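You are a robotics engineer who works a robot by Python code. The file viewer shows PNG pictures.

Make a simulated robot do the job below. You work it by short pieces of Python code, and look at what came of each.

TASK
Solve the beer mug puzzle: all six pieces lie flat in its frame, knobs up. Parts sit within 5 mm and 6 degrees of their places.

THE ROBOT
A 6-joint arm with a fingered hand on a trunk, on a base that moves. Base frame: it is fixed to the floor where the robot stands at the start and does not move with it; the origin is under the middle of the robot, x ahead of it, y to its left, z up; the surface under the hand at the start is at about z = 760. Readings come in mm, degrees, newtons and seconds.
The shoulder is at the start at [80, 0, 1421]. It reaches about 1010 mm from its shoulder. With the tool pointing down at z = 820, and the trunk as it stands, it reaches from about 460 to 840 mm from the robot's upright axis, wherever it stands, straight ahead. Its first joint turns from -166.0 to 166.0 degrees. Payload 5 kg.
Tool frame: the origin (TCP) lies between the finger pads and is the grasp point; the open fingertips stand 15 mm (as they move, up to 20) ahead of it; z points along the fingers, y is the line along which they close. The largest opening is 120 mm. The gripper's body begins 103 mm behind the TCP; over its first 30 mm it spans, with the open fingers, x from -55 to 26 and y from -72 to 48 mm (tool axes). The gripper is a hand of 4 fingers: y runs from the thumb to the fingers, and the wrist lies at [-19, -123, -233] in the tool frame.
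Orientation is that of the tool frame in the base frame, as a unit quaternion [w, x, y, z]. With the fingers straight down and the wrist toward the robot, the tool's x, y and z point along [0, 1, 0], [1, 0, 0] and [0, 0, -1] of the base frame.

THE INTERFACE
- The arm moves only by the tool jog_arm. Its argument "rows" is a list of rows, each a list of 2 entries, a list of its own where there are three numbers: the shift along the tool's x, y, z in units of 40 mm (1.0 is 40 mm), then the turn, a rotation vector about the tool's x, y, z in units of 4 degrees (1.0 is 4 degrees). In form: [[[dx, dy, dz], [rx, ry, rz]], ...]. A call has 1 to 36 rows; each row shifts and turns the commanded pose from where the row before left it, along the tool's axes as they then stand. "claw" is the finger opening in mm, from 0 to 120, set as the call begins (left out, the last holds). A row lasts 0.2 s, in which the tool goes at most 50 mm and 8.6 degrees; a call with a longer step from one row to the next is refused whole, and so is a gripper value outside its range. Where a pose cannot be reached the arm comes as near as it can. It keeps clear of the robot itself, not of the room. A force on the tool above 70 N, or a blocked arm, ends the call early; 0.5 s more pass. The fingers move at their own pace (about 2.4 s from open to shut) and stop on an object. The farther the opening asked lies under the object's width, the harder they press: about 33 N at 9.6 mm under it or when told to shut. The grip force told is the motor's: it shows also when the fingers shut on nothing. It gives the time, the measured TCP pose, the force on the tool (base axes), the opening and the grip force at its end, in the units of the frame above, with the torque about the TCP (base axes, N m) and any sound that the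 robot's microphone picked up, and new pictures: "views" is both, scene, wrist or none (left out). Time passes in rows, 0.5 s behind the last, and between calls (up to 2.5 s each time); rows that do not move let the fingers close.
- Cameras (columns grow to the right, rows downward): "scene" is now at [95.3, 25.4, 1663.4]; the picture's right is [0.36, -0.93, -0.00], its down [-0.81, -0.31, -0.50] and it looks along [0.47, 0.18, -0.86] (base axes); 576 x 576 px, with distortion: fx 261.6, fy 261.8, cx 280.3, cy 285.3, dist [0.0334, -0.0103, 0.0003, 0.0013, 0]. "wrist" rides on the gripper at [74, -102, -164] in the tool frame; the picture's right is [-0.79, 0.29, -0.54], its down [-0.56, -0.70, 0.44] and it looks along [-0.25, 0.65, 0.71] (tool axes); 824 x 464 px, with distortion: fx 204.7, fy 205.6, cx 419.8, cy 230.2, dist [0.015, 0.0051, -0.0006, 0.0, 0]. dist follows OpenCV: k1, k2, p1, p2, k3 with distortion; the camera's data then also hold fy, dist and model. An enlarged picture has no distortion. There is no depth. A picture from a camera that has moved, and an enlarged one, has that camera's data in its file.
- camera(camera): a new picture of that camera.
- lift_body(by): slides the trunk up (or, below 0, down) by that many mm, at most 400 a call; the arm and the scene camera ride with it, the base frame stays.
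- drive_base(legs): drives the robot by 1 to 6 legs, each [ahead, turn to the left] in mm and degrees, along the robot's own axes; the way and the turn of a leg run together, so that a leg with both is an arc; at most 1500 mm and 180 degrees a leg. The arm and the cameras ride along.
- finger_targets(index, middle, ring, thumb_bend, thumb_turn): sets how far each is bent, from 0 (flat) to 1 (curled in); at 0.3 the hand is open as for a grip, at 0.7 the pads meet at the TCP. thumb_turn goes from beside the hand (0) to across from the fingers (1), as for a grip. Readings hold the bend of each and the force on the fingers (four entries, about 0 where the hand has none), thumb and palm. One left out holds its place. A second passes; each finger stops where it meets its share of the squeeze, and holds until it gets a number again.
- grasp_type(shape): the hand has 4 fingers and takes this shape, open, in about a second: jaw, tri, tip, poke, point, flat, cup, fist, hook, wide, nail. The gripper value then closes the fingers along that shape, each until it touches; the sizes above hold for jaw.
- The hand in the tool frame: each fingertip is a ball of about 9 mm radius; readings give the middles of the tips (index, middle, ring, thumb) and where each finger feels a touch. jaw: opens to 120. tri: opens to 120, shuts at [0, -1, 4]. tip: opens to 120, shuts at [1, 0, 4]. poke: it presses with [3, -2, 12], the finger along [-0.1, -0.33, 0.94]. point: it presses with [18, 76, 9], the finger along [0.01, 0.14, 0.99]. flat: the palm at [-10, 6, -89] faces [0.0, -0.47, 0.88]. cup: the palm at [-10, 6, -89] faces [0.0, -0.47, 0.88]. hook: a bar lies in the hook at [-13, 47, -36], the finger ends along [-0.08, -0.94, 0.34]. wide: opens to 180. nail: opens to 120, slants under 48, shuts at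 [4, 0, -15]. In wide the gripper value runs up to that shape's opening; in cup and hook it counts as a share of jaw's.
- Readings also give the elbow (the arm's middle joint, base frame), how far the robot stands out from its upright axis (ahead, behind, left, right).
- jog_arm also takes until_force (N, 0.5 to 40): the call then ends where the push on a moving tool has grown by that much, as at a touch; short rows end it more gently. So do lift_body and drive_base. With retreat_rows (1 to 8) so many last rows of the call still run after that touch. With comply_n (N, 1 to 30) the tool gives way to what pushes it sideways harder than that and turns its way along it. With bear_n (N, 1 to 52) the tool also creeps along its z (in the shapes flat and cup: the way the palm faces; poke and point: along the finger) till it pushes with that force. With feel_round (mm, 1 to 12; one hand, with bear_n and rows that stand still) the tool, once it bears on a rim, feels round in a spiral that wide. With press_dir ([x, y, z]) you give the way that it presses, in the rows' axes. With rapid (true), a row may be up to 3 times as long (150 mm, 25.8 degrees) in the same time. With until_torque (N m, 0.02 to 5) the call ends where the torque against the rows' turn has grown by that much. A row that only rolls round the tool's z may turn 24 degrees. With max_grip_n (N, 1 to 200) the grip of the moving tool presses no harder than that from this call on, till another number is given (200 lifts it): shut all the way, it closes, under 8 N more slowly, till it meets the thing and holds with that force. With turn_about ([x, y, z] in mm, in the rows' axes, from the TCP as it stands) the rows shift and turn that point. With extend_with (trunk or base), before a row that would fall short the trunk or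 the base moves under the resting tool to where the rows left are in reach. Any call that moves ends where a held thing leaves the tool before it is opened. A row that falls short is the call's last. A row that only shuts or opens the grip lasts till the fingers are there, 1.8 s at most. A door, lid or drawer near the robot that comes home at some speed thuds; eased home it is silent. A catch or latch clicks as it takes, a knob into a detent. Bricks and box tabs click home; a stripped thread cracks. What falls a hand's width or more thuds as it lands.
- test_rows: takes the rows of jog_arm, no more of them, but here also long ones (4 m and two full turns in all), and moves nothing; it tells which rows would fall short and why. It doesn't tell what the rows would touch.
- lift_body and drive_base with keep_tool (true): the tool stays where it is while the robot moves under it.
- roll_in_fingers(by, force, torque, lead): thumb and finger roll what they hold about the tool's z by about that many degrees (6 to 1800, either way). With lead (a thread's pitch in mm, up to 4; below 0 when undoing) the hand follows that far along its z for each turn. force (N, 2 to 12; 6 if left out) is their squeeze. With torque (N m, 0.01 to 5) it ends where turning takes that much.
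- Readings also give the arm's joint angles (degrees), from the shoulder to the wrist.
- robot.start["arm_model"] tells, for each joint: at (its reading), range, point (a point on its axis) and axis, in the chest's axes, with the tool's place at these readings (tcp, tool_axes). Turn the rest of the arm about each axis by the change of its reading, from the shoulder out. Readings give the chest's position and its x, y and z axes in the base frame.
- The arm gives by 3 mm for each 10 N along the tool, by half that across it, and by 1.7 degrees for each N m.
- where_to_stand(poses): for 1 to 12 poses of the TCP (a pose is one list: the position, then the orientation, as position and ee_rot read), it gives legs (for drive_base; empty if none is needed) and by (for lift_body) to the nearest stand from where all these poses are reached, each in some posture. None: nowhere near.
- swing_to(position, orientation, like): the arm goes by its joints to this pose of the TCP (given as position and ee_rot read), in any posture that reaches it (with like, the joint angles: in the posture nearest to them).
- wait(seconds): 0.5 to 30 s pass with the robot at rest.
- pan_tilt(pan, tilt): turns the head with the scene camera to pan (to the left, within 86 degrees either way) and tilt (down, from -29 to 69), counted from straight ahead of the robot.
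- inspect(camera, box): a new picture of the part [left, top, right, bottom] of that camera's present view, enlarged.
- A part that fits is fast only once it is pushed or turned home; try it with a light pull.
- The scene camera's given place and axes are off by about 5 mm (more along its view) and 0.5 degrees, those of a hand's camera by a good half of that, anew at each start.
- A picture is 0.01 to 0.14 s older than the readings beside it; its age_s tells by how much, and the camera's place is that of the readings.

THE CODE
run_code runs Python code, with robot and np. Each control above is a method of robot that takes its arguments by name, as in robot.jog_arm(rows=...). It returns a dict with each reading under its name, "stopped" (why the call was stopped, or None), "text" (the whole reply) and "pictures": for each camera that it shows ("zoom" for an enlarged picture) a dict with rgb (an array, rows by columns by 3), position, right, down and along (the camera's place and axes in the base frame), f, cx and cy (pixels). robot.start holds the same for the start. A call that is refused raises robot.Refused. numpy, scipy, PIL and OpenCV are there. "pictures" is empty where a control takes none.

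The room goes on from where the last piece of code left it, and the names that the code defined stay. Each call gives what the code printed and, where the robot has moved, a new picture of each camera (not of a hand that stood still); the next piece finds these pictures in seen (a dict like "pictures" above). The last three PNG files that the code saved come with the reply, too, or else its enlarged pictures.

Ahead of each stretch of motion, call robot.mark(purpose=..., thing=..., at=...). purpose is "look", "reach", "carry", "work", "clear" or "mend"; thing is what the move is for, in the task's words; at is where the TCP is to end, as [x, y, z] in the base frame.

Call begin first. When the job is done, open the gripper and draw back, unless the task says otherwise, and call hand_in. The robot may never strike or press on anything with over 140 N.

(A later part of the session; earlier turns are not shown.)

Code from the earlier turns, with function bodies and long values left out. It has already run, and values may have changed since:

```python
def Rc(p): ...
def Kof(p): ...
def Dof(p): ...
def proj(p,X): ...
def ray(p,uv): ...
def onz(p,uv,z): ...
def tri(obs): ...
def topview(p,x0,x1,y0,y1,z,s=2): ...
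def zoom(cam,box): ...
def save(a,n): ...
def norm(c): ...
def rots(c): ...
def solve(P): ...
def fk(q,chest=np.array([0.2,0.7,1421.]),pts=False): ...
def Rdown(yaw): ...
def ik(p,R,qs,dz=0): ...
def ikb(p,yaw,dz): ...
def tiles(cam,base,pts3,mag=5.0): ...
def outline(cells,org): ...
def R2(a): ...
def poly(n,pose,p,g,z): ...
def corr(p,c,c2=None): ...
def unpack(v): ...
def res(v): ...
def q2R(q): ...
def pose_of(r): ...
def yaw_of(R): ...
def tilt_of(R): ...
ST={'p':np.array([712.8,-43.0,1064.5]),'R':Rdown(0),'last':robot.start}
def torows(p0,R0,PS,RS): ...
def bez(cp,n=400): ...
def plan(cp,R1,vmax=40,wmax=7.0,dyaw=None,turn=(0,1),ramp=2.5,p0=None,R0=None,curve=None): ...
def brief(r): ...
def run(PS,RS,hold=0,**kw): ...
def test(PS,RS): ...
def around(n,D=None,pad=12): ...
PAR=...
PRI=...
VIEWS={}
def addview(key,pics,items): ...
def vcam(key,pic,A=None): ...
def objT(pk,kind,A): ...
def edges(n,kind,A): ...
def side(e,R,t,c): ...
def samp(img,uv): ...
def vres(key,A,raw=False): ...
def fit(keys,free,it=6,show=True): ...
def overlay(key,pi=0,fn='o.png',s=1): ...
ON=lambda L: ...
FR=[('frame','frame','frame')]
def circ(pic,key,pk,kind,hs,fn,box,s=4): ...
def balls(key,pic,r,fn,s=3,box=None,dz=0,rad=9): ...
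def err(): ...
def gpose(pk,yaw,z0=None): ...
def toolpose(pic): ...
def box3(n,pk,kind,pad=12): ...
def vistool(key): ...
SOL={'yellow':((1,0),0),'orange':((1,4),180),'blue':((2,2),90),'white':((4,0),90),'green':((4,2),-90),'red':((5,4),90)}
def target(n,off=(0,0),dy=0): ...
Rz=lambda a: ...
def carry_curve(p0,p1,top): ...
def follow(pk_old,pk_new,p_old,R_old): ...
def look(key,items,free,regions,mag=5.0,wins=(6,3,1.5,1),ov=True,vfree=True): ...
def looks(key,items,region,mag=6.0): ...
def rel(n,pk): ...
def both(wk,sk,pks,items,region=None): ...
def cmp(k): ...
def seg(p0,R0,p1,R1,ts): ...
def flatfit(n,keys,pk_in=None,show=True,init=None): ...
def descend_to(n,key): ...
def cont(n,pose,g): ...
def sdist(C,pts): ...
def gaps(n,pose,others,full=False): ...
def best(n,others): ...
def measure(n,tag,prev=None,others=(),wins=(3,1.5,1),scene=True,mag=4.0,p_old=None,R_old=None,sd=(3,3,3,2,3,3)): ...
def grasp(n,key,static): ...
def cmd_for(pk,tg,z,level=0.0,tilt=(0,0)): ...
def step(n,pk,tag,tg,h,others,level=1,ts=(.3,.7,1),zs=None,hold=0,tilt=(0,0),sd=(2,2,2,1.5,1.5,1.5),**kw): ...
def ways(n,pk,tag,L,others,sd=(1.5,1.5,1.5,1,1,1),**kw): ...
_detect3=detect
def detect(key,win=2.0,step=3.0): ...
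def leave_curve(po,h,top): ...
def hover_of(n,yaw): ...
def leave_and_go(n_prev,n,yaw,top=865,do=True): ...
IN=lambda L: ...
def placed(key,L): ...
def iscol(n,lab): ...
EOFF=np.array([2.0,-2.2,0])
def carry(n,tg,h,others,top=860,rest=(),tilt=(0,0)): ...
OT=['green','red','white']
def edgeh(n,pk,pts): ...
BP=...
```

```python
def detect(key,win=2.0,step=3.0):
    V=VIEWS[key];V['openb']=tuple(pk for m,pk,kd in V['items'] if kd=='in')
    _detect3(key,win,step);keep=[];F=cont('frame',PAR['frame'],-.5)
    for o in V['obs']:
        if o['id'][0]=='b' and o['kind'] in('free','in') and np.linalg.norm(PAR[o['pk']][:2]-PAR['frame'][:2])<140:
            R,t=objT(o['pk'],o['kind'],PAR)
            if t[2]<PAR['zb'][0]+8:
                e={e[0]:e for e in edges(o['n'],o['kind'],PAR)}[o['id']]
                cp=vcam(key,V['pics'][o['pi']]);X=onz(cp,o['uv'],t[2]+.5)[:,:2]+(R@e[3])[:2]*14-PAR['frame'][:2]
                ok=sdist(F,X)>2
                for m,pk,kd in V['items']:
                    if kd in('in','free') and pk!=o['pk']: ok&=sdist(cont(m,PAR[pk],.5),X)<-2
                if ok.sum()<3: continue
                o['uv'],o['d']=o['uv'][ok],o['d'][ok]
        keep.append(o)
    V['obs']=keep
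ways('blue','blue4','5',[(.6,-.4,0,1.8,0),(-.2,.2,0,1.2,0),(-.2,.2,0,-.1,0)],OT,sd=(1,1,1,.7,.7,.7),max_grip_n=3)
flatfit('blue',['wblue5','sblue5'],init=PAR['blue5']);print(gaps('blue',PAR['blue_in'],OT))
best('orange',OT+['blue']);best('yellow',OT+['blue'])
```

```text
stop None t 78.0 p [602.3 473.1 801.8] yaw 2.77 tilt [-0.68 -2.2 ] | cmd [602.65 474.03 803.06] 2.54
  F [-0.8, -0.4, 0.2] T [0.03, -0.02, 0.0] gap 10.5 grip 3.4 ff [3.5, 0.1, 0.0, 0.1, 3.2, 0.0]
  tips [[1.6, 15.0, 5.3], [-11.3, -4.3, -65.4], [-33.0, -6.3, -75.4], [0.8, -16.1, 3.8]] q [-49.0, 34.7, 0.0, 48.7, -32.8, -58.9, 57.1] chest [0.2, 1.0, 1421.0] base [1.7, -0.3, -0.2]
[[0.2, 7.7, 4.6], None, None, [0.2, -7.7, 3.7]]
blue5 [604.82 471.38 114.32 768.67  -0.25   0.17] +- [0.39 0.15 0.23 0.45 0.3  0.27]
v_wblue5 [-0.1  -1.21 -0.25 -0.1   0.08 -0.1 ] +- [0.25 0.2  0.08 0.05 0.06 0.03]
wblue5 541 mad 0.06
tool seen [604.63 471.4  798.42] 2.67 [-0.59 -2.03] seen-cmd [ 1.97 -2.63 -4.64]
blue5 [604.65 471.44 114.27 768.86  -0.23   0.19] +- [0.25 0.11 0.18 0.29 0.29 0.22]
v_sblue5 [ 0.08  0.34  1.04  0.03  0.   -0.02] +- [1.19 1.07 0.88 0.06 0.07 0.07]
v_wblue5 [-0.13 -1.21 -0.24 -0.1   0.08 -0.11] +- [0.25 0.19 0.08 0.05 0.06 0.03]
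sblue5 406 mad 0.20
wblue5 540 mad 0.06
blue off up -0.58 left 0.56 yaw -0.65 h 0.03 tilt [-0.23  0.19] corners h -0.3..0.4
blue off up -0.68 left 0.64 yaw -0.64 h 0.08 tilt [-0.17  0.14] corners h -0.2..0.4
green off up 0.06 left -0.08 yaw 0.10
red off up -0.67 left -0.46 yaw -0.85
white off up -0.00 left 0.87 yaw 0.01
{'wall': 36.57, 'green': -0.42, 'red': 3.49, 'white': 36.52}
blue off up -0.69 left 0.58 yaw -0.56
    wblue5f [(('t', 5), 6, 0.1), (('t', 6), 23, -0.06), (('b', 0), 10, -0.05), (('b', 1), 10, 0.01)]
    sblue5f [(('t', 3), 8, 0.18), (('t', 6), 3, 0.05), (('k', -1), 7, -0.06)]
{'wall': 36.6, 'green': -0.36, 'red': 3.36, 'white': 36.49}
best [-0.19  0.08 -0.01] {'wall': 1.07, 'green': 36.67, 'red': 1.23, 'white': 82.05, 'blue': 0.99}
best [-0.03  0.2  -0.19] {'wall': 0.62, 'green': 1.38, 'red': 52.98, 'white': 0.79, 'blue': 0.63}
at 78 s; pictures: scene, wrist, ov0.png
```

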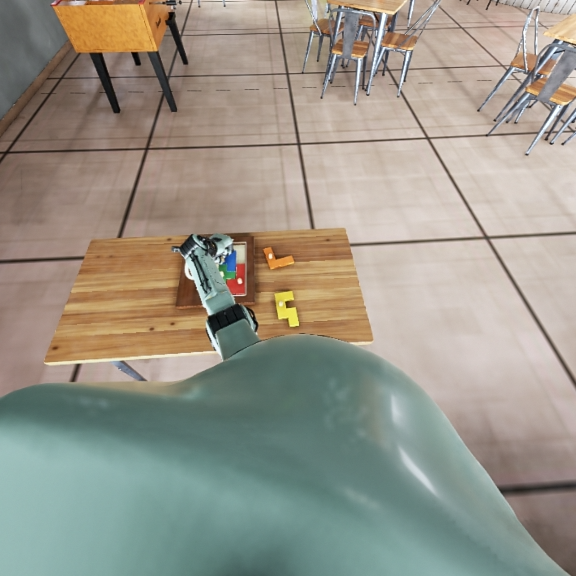

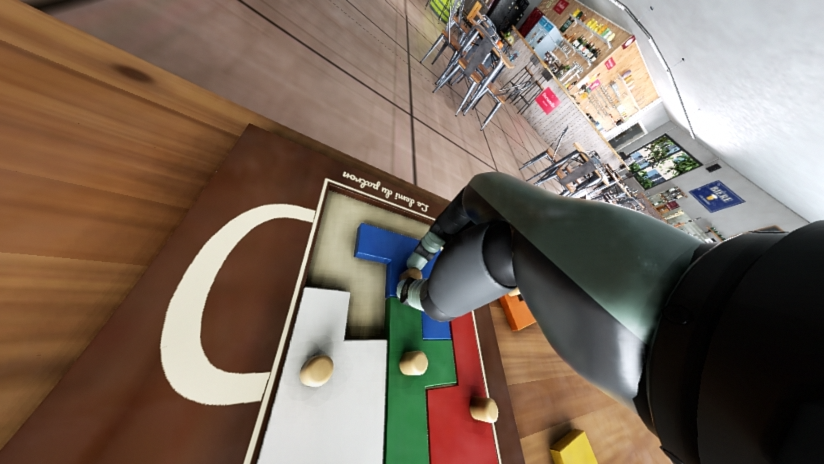

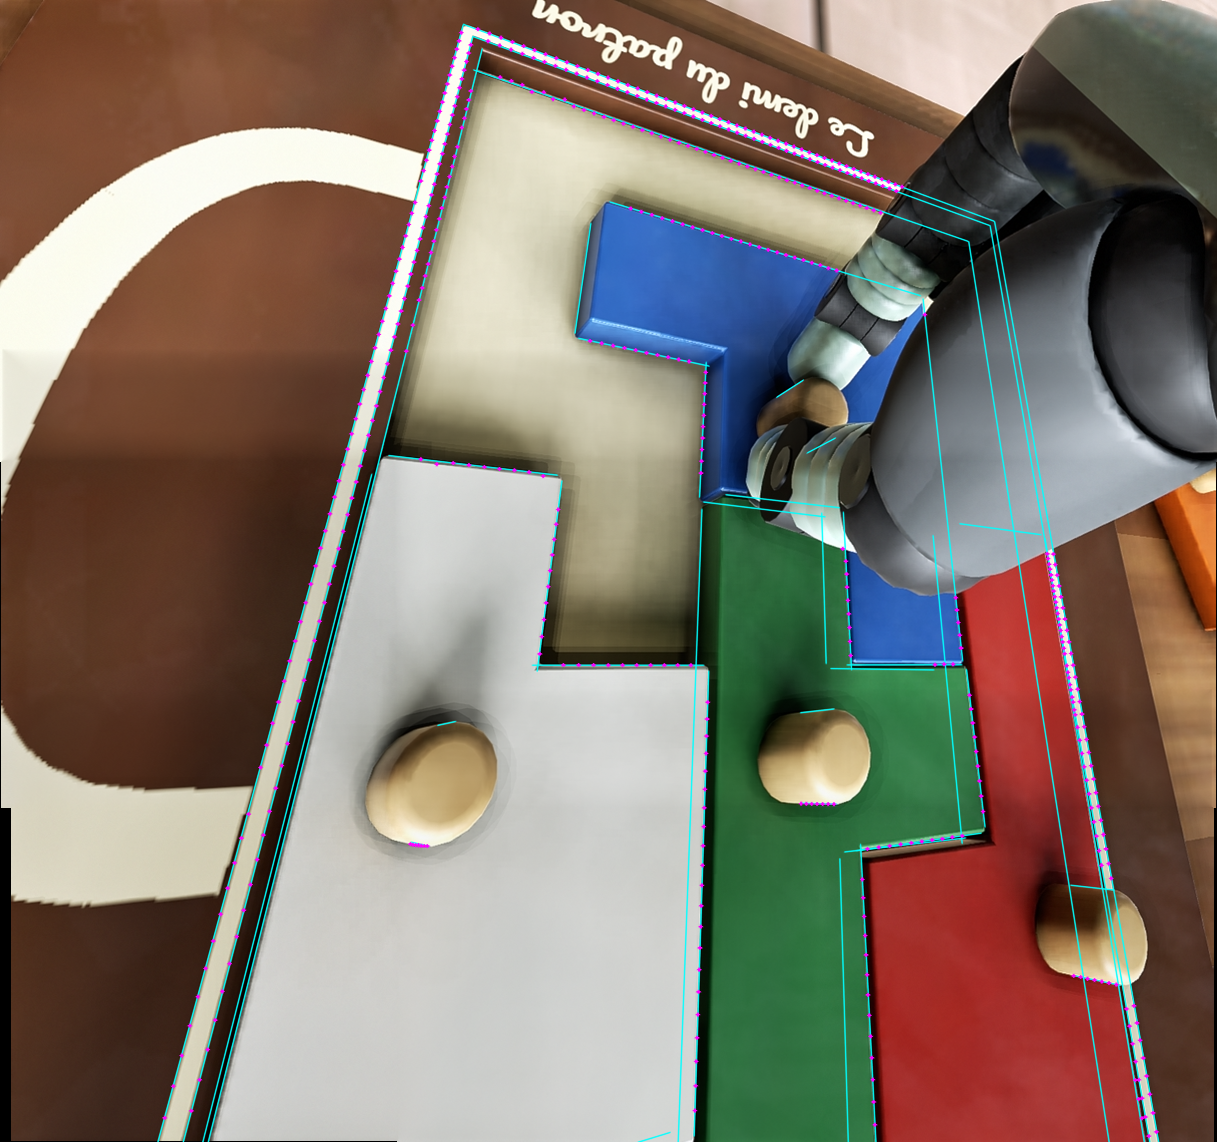

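```python
for dz in(-150,-165):
  for n,ys,rot in(('orange',(-68,-73),166),('yellow',(72,80),-5)):
    for y in ys:
        s='%s dz %d yaw %d'%(n,dz,y)
        for xy,yy,z in((PAR[n][:2],y,791),(PAR[n][:2],y,850),(target(n)[:2],y+rot,850),(target(n)[:2],y+rot,802)):
            q,e=ikb(np.r_[xy,z],yy,dz);s+=' | q4 %.0f q6 %.0f e %.1f'%(q[3],q[5],e)
        print(s)
```

```text
orange dz -150 yaw -68 | q4 38 q6 -99 e 0.0 | q4 48 q6 -107 e 0.0 | q4 46 q6 -87 e 0.0 | q4 37 q6 -81 e 0.0
orange dz -150 yaw -73 | q4 30 q6 -99 e 0.0 | q4 43 q6 -108 e 0.0 | q4 51 q6 -87 e 0.0 | q4 44 q6 -80 e 0.0
yellow dz -150 yaw 72 | q4 113 q6 -102 e 0.0 | q4 118 q6 -110 e 0.0 | q4 61 q6 -74 e 0.0 | q4 55 q6 -67 e 0.0
yellow dz -150 yaw 80 | q4 110 q6 -106 e 0.0 | q4 115 q6 -113 e 0.0 | q4 57 q6 -75 e 0.0 | q4 50 q6 -68 e 0.0
orange dz -165 yaw -68 | q4 41 q6 -101 e 0.0 | q4 50 q6 -109 e 0.0 | q4 48 q6 -89 e 0.0 | q4 40 q6 -83 e 0.0
orange dz -165 yaw -73 | q4 34 q6 -101 e 0.0 | q4 45 q6 -110 e 0.0 | q4 53 q6 -88 e 0.0 | q4 46 q6 -82 e 0.0
yellow dz -165 yaw 72 | q4 114 q6 -104 e 0.0 | q4 119 q6 -112 e 0.0 | q4 62 q6 -76 e 0.0 | q4 57 q6 -69 e 0.0
yellow dz -165 yaw 80 | q4 111 q6 -108 e 0.0 | q4 116 q6 -115 e 0.1 | q4 58 q6 -77 e 0.0 | q4 53 q6 -70 e 0.0
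at 78 s; pictures: none, as the robot has not moved
```

```python
po=ST['p'].copy()
robot.mark(purpose='clear',thing='blue piece',at=list(map(float,po+[8,-12,48])))
run([],[],hold=1,claw=30)
PS,RS=plan([po+[0,0,25],po+[0,0,42],po+[8,-12,48]],Rdown(-2),vmax=24,turn=(.5,1),ramp=1.5);r=run(PS,RS)
h=hover_of('orange',-70)
robot.mark(purpose='reach',thing='orange piece',at=list(map(float,h-[0,0,26])))
r=robot.lift_body(by=-155,keep_tool=True);ST['last']=r;brief(r);print(r['text'])
```

```text
stop None t 79.9 p [602.3 473.3 801.6] yaw 2.77 tilt [-0.68 -2.2 ] | cmd [602.65 474.03 803.06] 2.54
  F [-0.5, 0.1, 1.6] T [0.0, -0.01, -0.01] gap 27.8 grip 0.0 ff [0.1, 0.0, 0.1, 0.1, 0.0, 0.0]
  tips [[1.2, 25.6, 4.7], [-11.7, -4.4, -57.7], [-33.4, -8.7, -65.3], [0.9, -24.8, 4.4]] q [-49.0, 34.7, 0.0, 48.6, -32.9, -58.9, 57.2] chest [0.2, 0.9, 1421.0] base [1.7, -0.3, -0.2]
stop None t 81.1 p [610.4 461.8 849.9] yaw -1.94 tilt [0.08 0.08] | cmd [610.65 462.03 851.06] -2.00
  F [0.3, -0.6, 0.2] T [-0.02, -0.01, 0.0] gap 27.9 grip 0.1 ff [0.1, 0.0, 0.0, 0.1, 0.0, 0.1]
  tips [[1.2, 25.6, 4.7], [-11.2, -3.9, -56.9], [-33.4, -8.7, -65.3], [0.9, -24.8, 4.4]] q [-47.5, 34.4, 0.0, 58.2, -29.1, -69.2, 54.1] chest [0.2, 0.9, 1421.0] base [1.7, -0.3, -0.2]
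stop None t 84.0 p [610.5 462.1 850. ] yaw -1.94 tilt [-0.08  0.08] | cmd [610.65 462.03 851.06] -2.00
  F [0.2, 0.4, -0.6] T [0.01, 0.01, -0.01] gap 27.9 grip 0.0 ff [0.0, 0.0, 0.0, 0.0, 0.1, 0.1]
  tips [[1.2, 25.6, 4.7], [-11.2, -3.9, -56.9], [-33.4, -8.7, -65.3], [0.9, -24.8, 4.4]] q [-47.6, 38.0, 0.0, 78.0, -27.1, -89.9, 42.9] chest [-0.7, 0.6, 1267.3] base [1.7, -0.3, -0.2]
time_s: 84.0
position: [610.5, 462.1, 850.0]
ee_rot: [0.0, 0.719, 0.695, -0.001]
wrist_force: [0.2, 0.4, -0.6]
wrist_torque: [0.01, 0.01, -0.01]
finger_gap: 27.9
gripper_force: 0.0
shape: tip
bend: [0.58, 0.93, 0.95, 0.6, 1.0]
finger forces: [0.0, 0.0, 0.0, 0.0, 0.1, 0.1]
fingertips: [[1.2, 25.6, 4.7], [-11.2, -3.9, -56.9], [-33.4, -8.7, -65.3], [0.9, -24.8, 4.4]]
joint angles: [-47.6, 38.0, 0.0, 78.0, -27.1, -89.9, 42.9]
elbow: [269.1, 204.3, 966.7]
trunk travel left (down, up): [-545.0, 295.0]
robot x, y, heading: [1.7, -0.3, -0.2]
stands out: [666.0, 296.0, 556.0, 338.0]
chest position: [-0.7, 0.6, 1267.3]
chest axes: [[1.0, 0.0, -0.0001], [0.0, 1.0, -0.0002], [0.0001, 0.0002, 1.0]]
head pan, tilt: [21.3, 59.8]
at 84 s; pictures: scene, wrist
```

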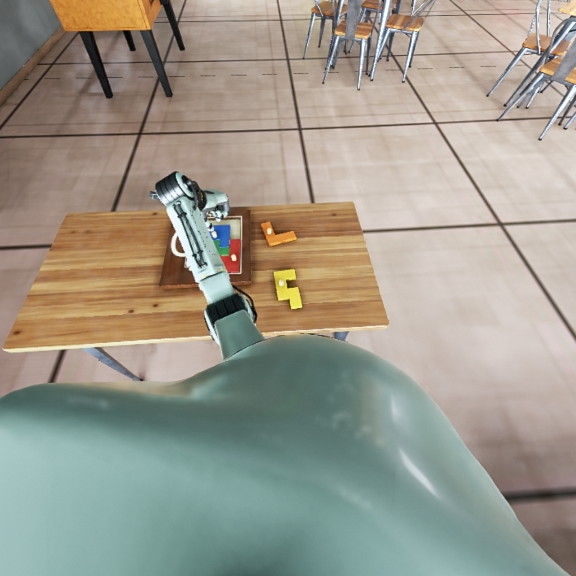

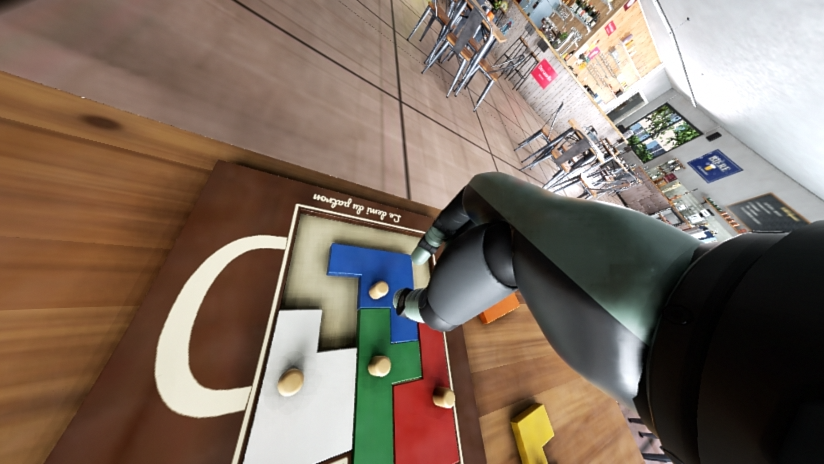

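```python
OT=['green','red','white','blue']
def survey(key,L,fn=True):
    for m in L:PRI[m+'_in']=(PAR[m+'_in'].copy(),np.array([1,1,.8]))
    look('w'+key,FR+IN(L),[m+'_in' for m in L],[[box3('frame','frame','frame')]],5.0,wins=(2.5,1.5,1),ov=False)
    looks('s'+key,FR+IN(L),box3('frame','frame','frame',25))
    detect('s'+key,3);fit(['s'+key],['v_s'+key],show=False)
    for win in(1.5,1):
        for k in('w'+key,'s'+key):detect(k,win)
        fit(['w'+key,'s'+key],[m+'_in' for m in L]+['v_w'+key,'v_s'+key],show=win==1)
    for m in L:rel(m,m+'_in');print('   ',gaps(m,PAR[m+'_in'],[o for o in L if o!=m]))
    if fn:overlay('w'+key,0,'a.png');overlay('s'+key,0,'b.png',2)
survey('sv1',OT)
PAR['v_s6']=PAR['v_ssv1'].copy()
best('orange',OT);best('yellow',OT)
po=ST['p'].copy();R=Rdown(-70)
PS,RS=plan([po+[25,-45,5],[h[0],h[1],858],[h[0],h[1],840],h],R,vmax=40,wmax=8,turn=(0,.92))
tr_=robot.test_rows(rows=torows(po,ST['R'],PS+[h-[0,0,26]],RS+[R]));assert 'every row is in reach' in tr_['text'],tr_['text']
r=run(PS,RS,claw=31)
look('wo1',ON(['orange','yellow'])+FR,[],[[box3('orange','orange','table')],[box3('frame','frame','frame')]],4.0,wins=(4,2,1),ov=False);overlay('wo1',0,'c.png')
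a,b=vistool('wo1');print('knob in tool',b.T@(np.r_[PAR['orange'][:2],PAR['zt'][0]+12]-a))
```

```text
green_in [539.73 440.68 -64.94] +- [0.16 0.14 0.09]
red_in [537.   359.19 114.48] +- [0.17 0.23 0.35]
white_in [508.93 506.75 114.91] +- [0.16 0.14 0.1 ]
blue_in [604.24 471.4  114.64] +- [0.12 0.12 0.12]
v_wsv1 [-1.38  1.34 -1.51  0.23  0.18 -0.03] +- [0.46 0.4  0.22 0.07 0.08 0.05]
wsv1 624 mad 0.07
tool seen [611.45 459.8  846.52] -1.70 [-0.02  0.01] seen-cmd [ 0.79 -2.23 -4.53]
green_in [539.91 440.84 -64.95] +- [0.12 0.11 0.09]
red_in [537.14 359.42 114.58] +- [0.13 0.13 0.15]
white_in [509.11 506.88 114.91] +- [0.13 0.12 0.09]
blue_in [604.31 471.5  114.58] +- [0.1  0.09 0.11]
v_wsv1 [-1.7   1.01 -1.27  0.18  0.22 -0.06] +- [0.4  0.34 0.17 0.06 0.07 0.04]
v_ssv1 [ 0.7   0.14  0.23  0.01 -0.03  0.03] +- [1.07 0.83 0.73 0.05 0.07 0.04]
wsv1 632 mad 0.07
ssv1 473 mad 0.07
green off up -0.19 left 0.10 yaw 0.13
    {'wall': 0.77, 'red': 1.15, 'white': 1.83, 'blue': -0.12}
red off up -1.01 left -0.57 yaw -0.35
    {'wall': -0.12, 'green': 1.15, 'white': 38.45, 'blue': 2.99}
white off up -0.29 left 0.97 yaw -0.02
    {'wall': 0.02, 'green': 1.83, 'red': 38.45, 'blue': 36.56}
blue off up -0.87 left 0.76 yaw -0.35
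    {'wall': 36.35, 'green': -0.12, 'red': 2.99, 'white': 36.56}
best [-0.38  0.26 -0.02] {'wall': 1.25, 'green': 36.71, 'red': 1.54, 'white': 82.1, 'blue': 1.18}
best [-0.33  0.32 -0.15] {'wall': 0.55, 'green': 1.24, 'red': 53.36, 'white': 0.84, 'blue': 0.59}
stop None t 86.7 p [701.2 296.5 815.9] yaw -69.72 tilt [ 0.02 -0.11] | cmd [700.1  297.4  817.43] -70.00
  F [-0.6, -0.6, -0.1] T [-0.01, -0.03, -0.04] gap 27.9 grip 0.0 ff [0.1, 0.0, 0.1, 0.0, 0.0, 0.1]
  tips [[1.2, 25.6, 4.7], [-11.2, -3.9, -56.9], [-33.4, -8.7, -65.3], [0.9, -24.8, 4.4]] q [-35.9, 52.9, 0.0, 43.2, -36.7, -104.2, 99.0] chest [-0.8, 0.5, 1267.4] base [1.7, -0.3, -0.2]
v_wo1 [-0.78 -0.49 -1.02  0.06 -0.13 -0.02] +- [0.5  0.61 0.14 0.13 0.11 0.07]
wo1 275 mad 0.04
tool seen [701.48 294.83 812.72] -69.81 [ 0.2  -0.14] seen-cmd [ 1.38 -2.57 -4.71]
knob in tool [ 1.81 -1.83 43.8 ]
at 87 s; pictures: scene, wrist, a.png, b.png, c.png
```

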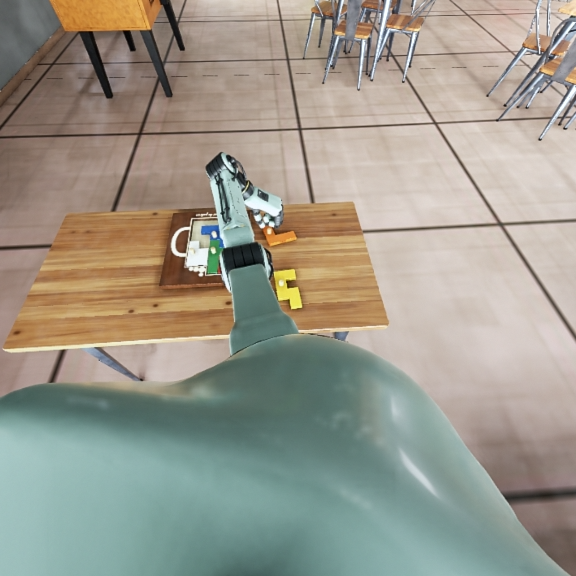

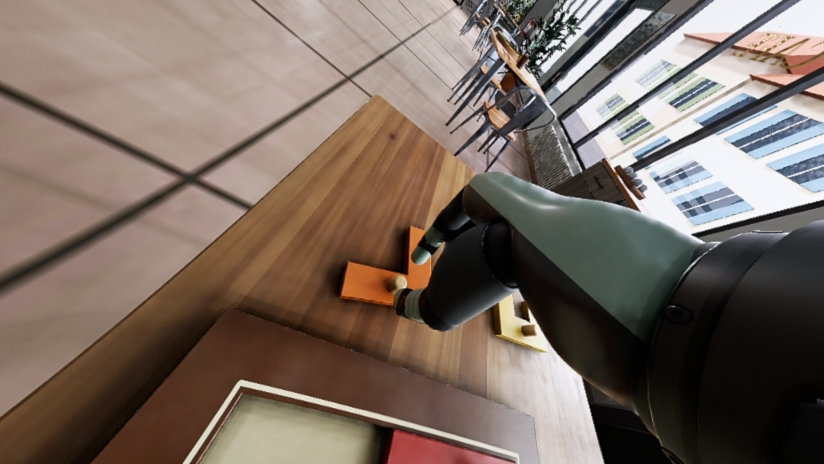

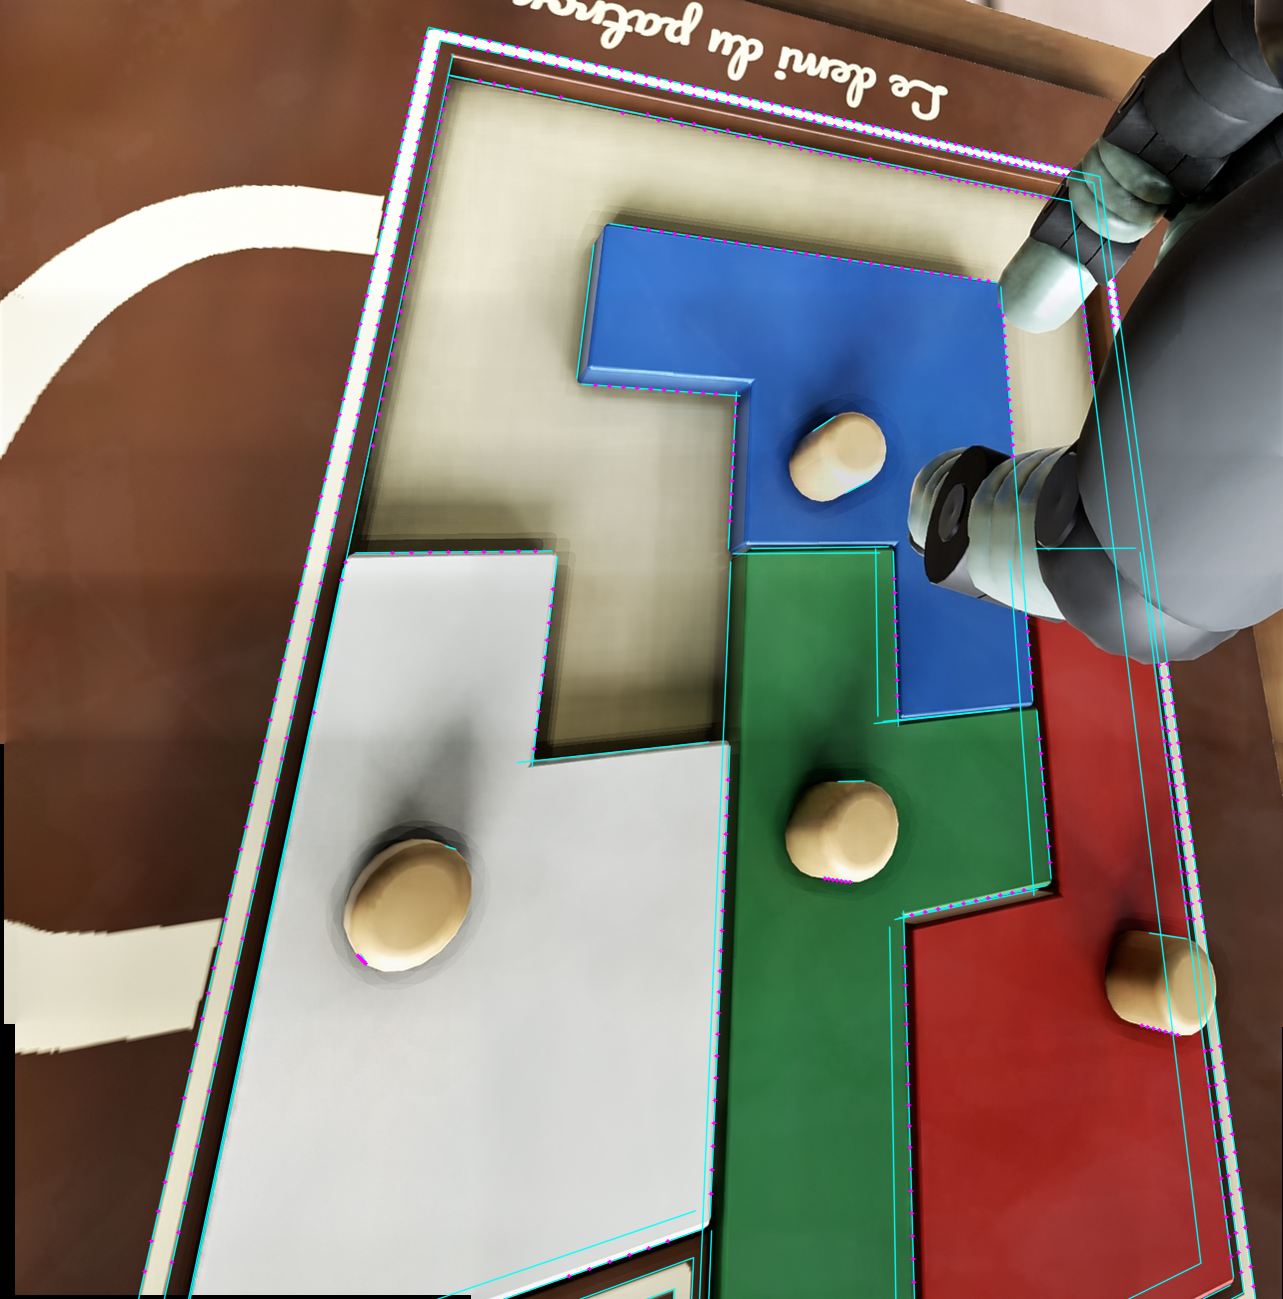

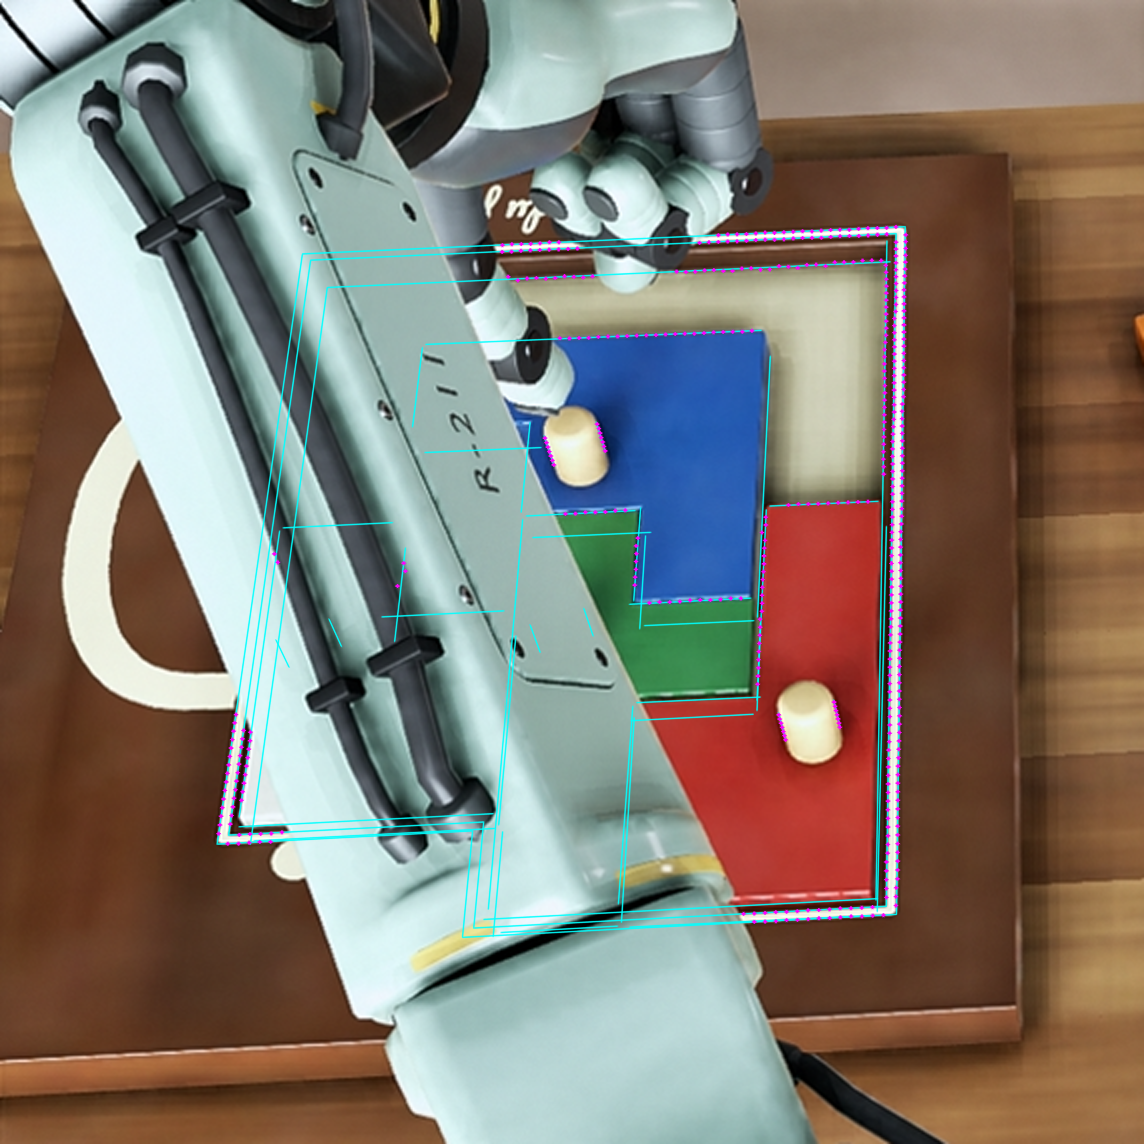

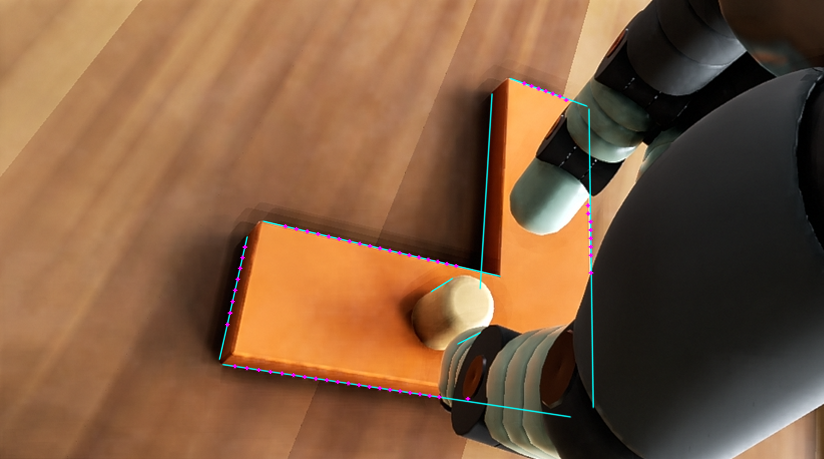

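```python
grasp('orange','wo1',(FR,[box3('frame','frame','frame')]))
```

```text
shift [  0.88   0.21 -25.79]
stop None t 87.9 p [700.1 295.3 790.3] yaw -69.72 tilt [ 0.02 -0.11] | cmd [700.98 297.61 791.64] -70.00
  F [0.1, -0.2, -0.3] T [0.03, -0.02, 0.01] gap 27.9 grip 0.0 ff [0.0, 0.1, 0.0, 0.0, 0.0, 0.0]
  tips [[1.2, 25.6, 4.7], [-11.2, -3.9, -56.9], [-33.4, -8.7, -65.3], [0.9, -24.8, 4.4]] q [-35.9, 53.5, 0.0, 37.6, -36.1, -100.1, 102.0] chest [-0.8, 0.5, 1267.4] base [1.7, -0.3, -0.2]
stop None t 89.4 p [699.9 295.1 790. ] yaw -69.72 tilt [ 0.02 -0.11] | cmd [700.98 297.61 791.64] -70.00
  F [0.3, 0.4, 0.5] T [-0.03, 0.0, 0.04] gap 8.4 grip 11.6 ff [12.2, 0.0, 0.0, 0.0, 12.0, 0.0]
  tips [[1.5, 13.1, 5.6], [-11.1, -3.9, -63.0], [-33.2, -7.5, -71.9], [-0.2, -16.8, 3.1]] q [-35.9, 53.5, 0.0, 37.7, -36.2, -100.2, 102.0] chest [-0.8, 0.5, 1267.4] base [1.7, -0.3, -0.2]
[[0.4, 6.0, 5.2], None, None, [0.8, -9.8, 4.2]]
orange_t [702.04 297.95  39.48] +- [1.58 0.77 0.2 ]
v_worangeg [-0.52  1.08 -0.81  0.03  0.01 -0.05] +- [1.44 1.06 0.56 0.15 0.18 0.18]
worangeg 267 mad 0.05
tool seen [701.8  295.15 786.08] -69.71 [-0.03 -0.16] seen-cmd [ 0.82 -2.46 -5.56]
[702.66 297.32  39.17] knob in tool [ 1.16 -2.58 17.15]
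at 89 s; pictures: scene, wrist, a.png
```

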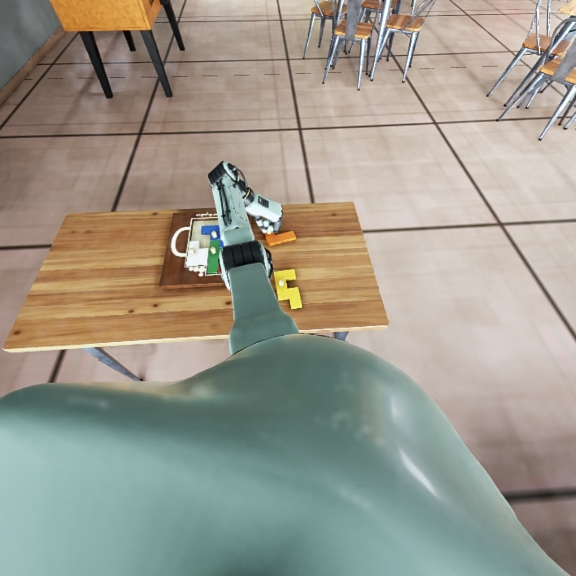

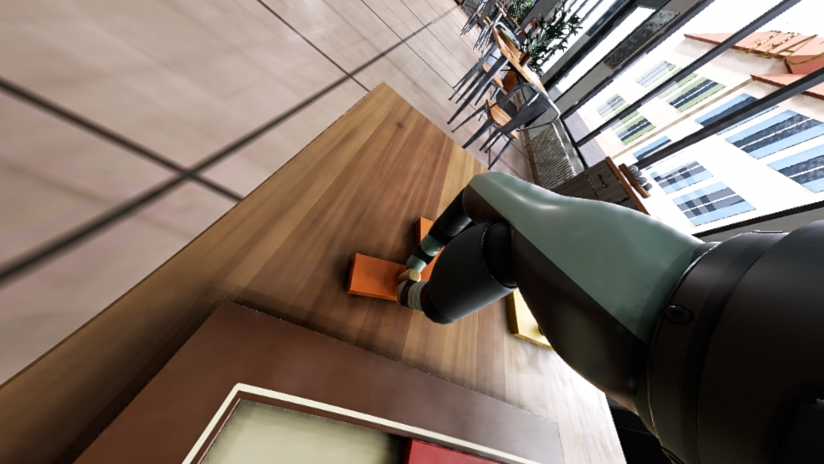

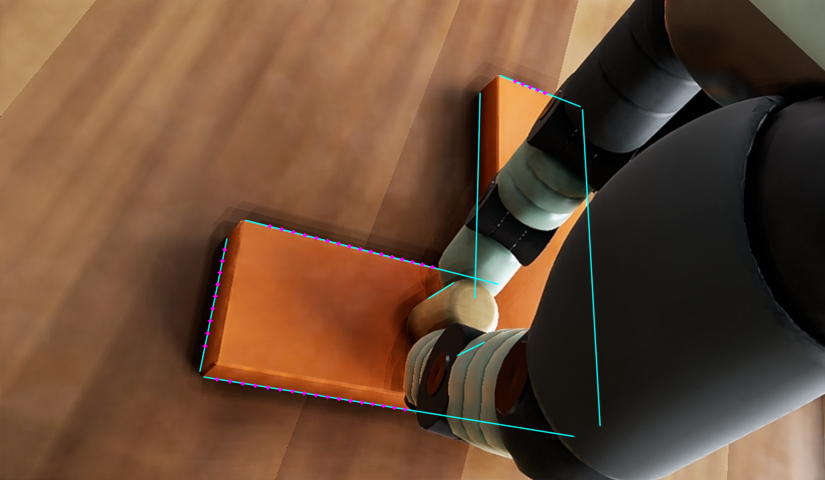

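```python
EOFF=np.array([1.3,-2.4,0])
carry('orange',target('orange',(0.3,-0.4)),26,OT,rest=['yellow'],top=858)
```

```text
rows 27 turn 165.4 least room to a knob 46.4
stop None t 95.2 p [668.8 426.1 828. ] yaw 95.73 tilt [0. 0.] | cmd [668.   425.94 829.54] 95.44
  F [0.1, -0.4, -0.7] T [-0.01, 0.03, 0.0] gap 9.5 grip 12.2 ff [11.8, 0.0, 0.0, 0.0, 11.8, 0.0]
  tips [[3.3, 12.1, 4.9], [-11.5, -1.8, -69.1], [-33.2, -5.7, -77.4], [2.3, -16.9, 3.1]] q [-26.2, 52.9, 0.0, 45.3, 34.5, -84.5, -68.7] chest [-0.7, 0.4, 1267.4] base [1.7, -0.3, -0.2]
[[1.5, 6.3, 5.2], None, None, [1.3, -8.8, 3.4]]
orange2 [ 665.62  420.92 -159.3   795.55   -1.67    2.13] +- [1.06 0.96 0.72 1.3  0.36 1.95]
v_worange2 [ 0.49 -0.44 -0.29  0.01  0.09 -0.05] +- [0.19 0.27 0.09 0.05 0.04 0.04]
worange2 721 mad 0.06
tool seen [668.93 423.92 824.72] 95.69 [-0.1  -0.04] seen-cmd [ 0.92 -2.02 -4.82]
orange2 [ 665.48  420.8  -159.39  795.66   -1.72    2.03] +- [0.27 0.28 0.14 0.42 0.17 0.29]
v_sorange2 [ 1.67  0.03 -0.    0.01 -0.08 -0.01] +- [0.84 0.76 0.71 0.05 0.06 0.04]
v_worange2 [ 0.47 -0.43 -0.28  0.02  0.09 -0.04] +- [0.19 0.25 0.09 0.05 0.04 0.04]
sorange2 877 mad 0.07
worange2 722 mad 0.06
orange off up -2.76 left 1.00 yaw -4.32 h 26.83 tilt [-1.72  2.03] corners h 23.1..29.5
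at 95 s; pictures: scene, wrist, ov0.png, b.png
```

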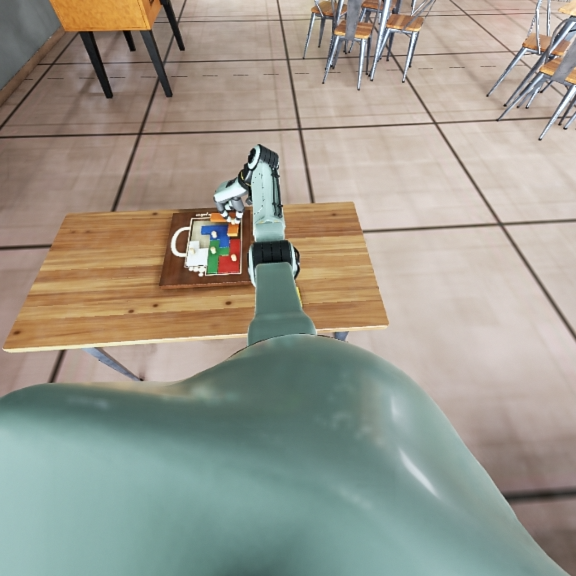

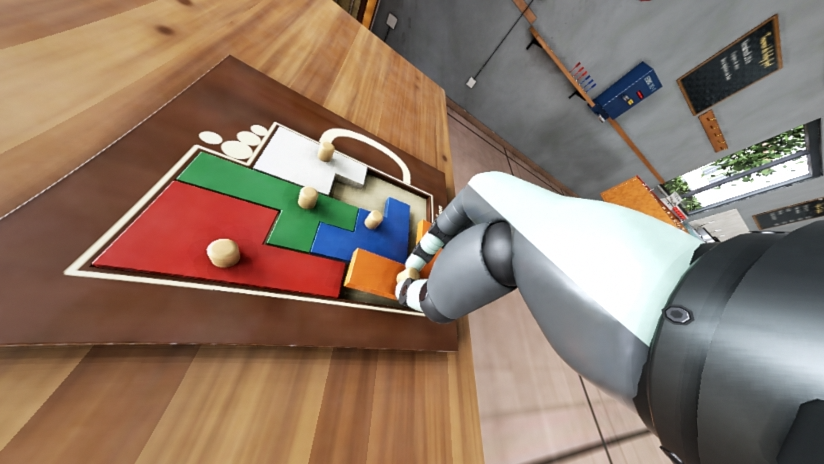

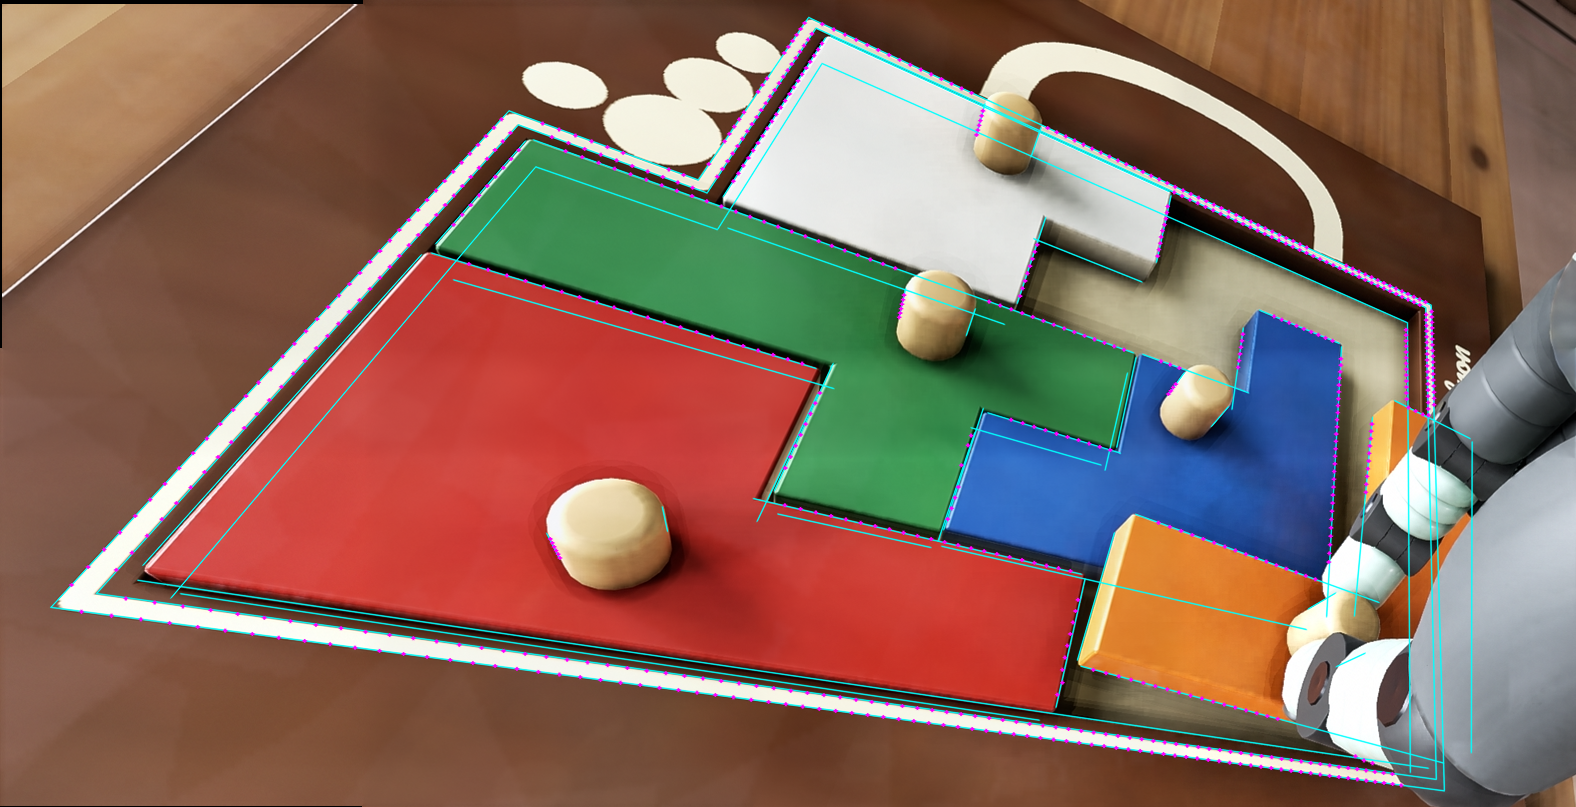

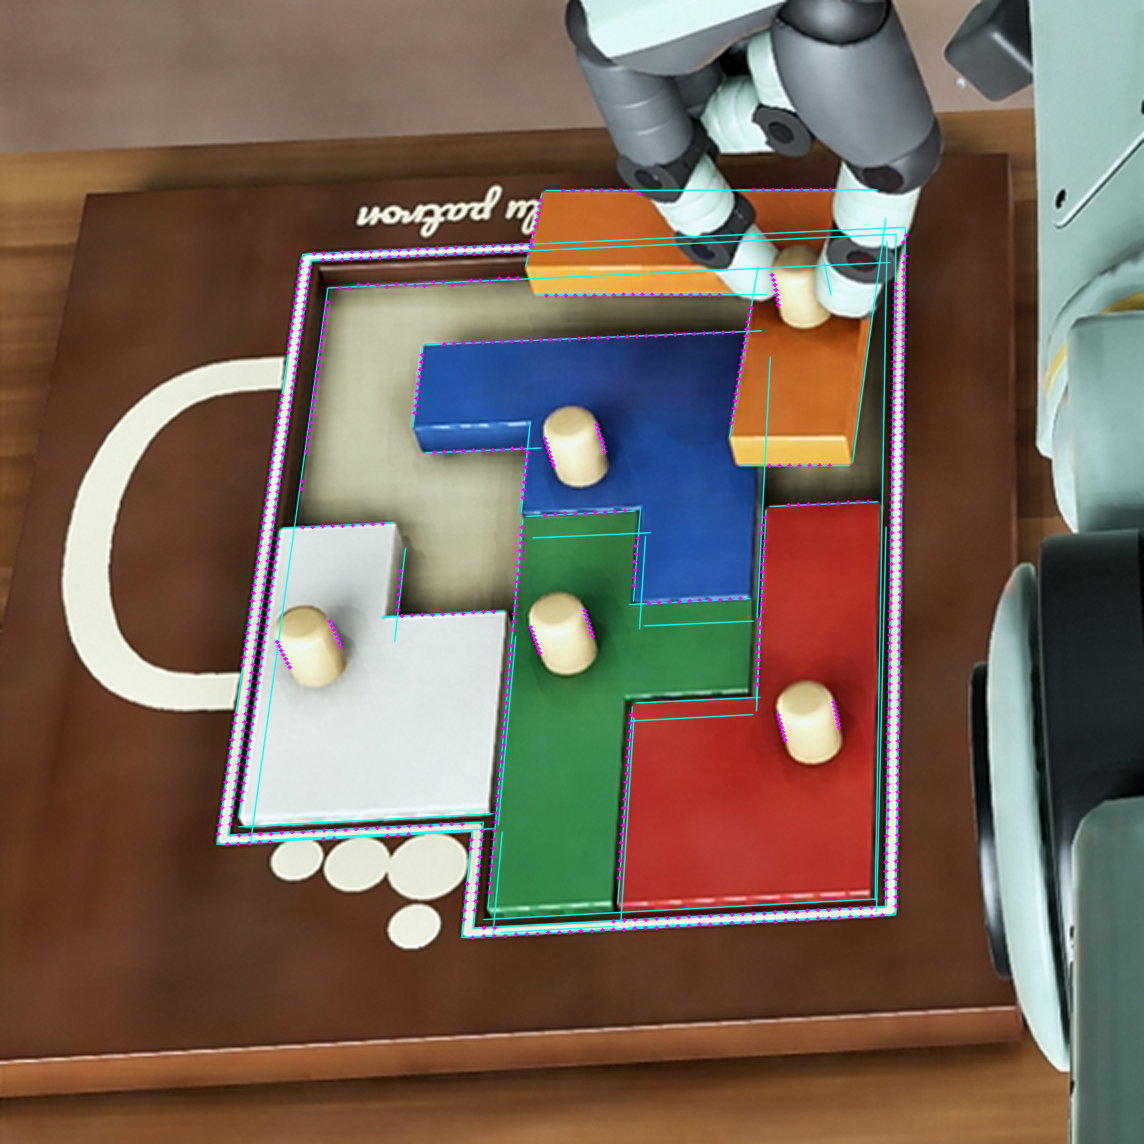

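```python
to=best('orange',OT)
step('orange','orange2','3',target('orange',(-.1,0)),14.3,OT,ts=(.25,.6,.9,1,1),zs=(.1,.32,.6,.86,1))
OP={'leg end left':(-53.5,17.5),'leg end right':(-53.5,-17.5),'inner':(18.5,17.5),'corner':(53.5,-17.5),'arm end top':(53.5,89.5),'arm end low':(18.5,89.5)}
edgeh('orange','orange3',OP)
```

```text
best [-0.38  0.26 -0.02] {'wall': 1.25, 'green': 36.71, 'red': 1.54, 'white': 82.1, 'blue': 1.18}
move [  1.32  -0.72 -12.33] turn 4.32
stop None t 96.7 p [667.9 424.  815.7] yaw 99.66 tilt [ 1.63 -1.59] | cmd [669.32 425.22 817.21] 99.79
  F [-0.3, 0.1, -1.0] T [0.03, -0.03, 0.0] gap 9.5 grip 12.4 ff [11.8, 0.0, 0.0, 0.0, 11.8, 0.0]
  tips [[3.3, 12.1, 4.9], [-11.5, -1.8, -69.1], [-33.2, -5.7, -77.4], [2.3, -16.9, 3.1]] q [-25.7, 52.9, 0.0, 42.7, 36.4, -83.1, -75.0] chest [-0.7, 0.5, 1267.4] base [1.7, -0.3, -0.2]
[[2.2, 6.3, 4.6], None, None, [2.4, -8.5, 3.2]]
orange3 [ 667.65  420.93 -155.48  783.09   -0.34    0.22] +- [0.11 0.33 0.11 0.67 0.28 0.38]
v_worange3 [-0.15  0.93 -2.15  0.04  0.19 -0.09] +- [0.15 0.22 0.08 0.04 0.03 0.04]
worange3 732 mad 0.06
tool seen [669.95 423.43 812.12] 99.60 [ 1.67 -1.72] seen-cmd [ 0.63 -1.79 -5.1 ]
orange3 [ 667.66  420.96 -155.46  783.12   -0.35    0.21] +- [0.1  0.17 0.09 0.3  0.15 0.24]
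v_sorange3 [ 1.65  0.13  0.14  0.01 -0.08  0.01] +- [0.85 0.75 0.71 0.05 0.06 0.04]
v_worange3 [-0.13  0.88 -2.16  0.03  0.18 -0.1 ] +- [0.15 0.21 0.08 0.04 0.03 0.03]
sorange3 866 mad 0.07
worange3 732 mad 0.06
orange off up -0.72 left 0.23 yaw -0.39 h 14.29 tilt [-0.35  0.21] corners h 13.6..14.7
{'wall': 0.87, 'green': 36.48, 'red': 1.28, 'white': 82.04, 'blue': 1.27}
   leg end left off [-0.6   0.59] h 14.5
   leg end right off [-0.83  0.6 ] h 14.7
   inner off [-0.6   0.11] h 14.1
   corner off [-0.84 -0.13] h 14.0
   arm end top off [-0.12 -0.13] h 13.6
   arm end low off [-0.12  0.11] h 13.8
at 97 s; pictures: scene, wrist, ov0.png
```

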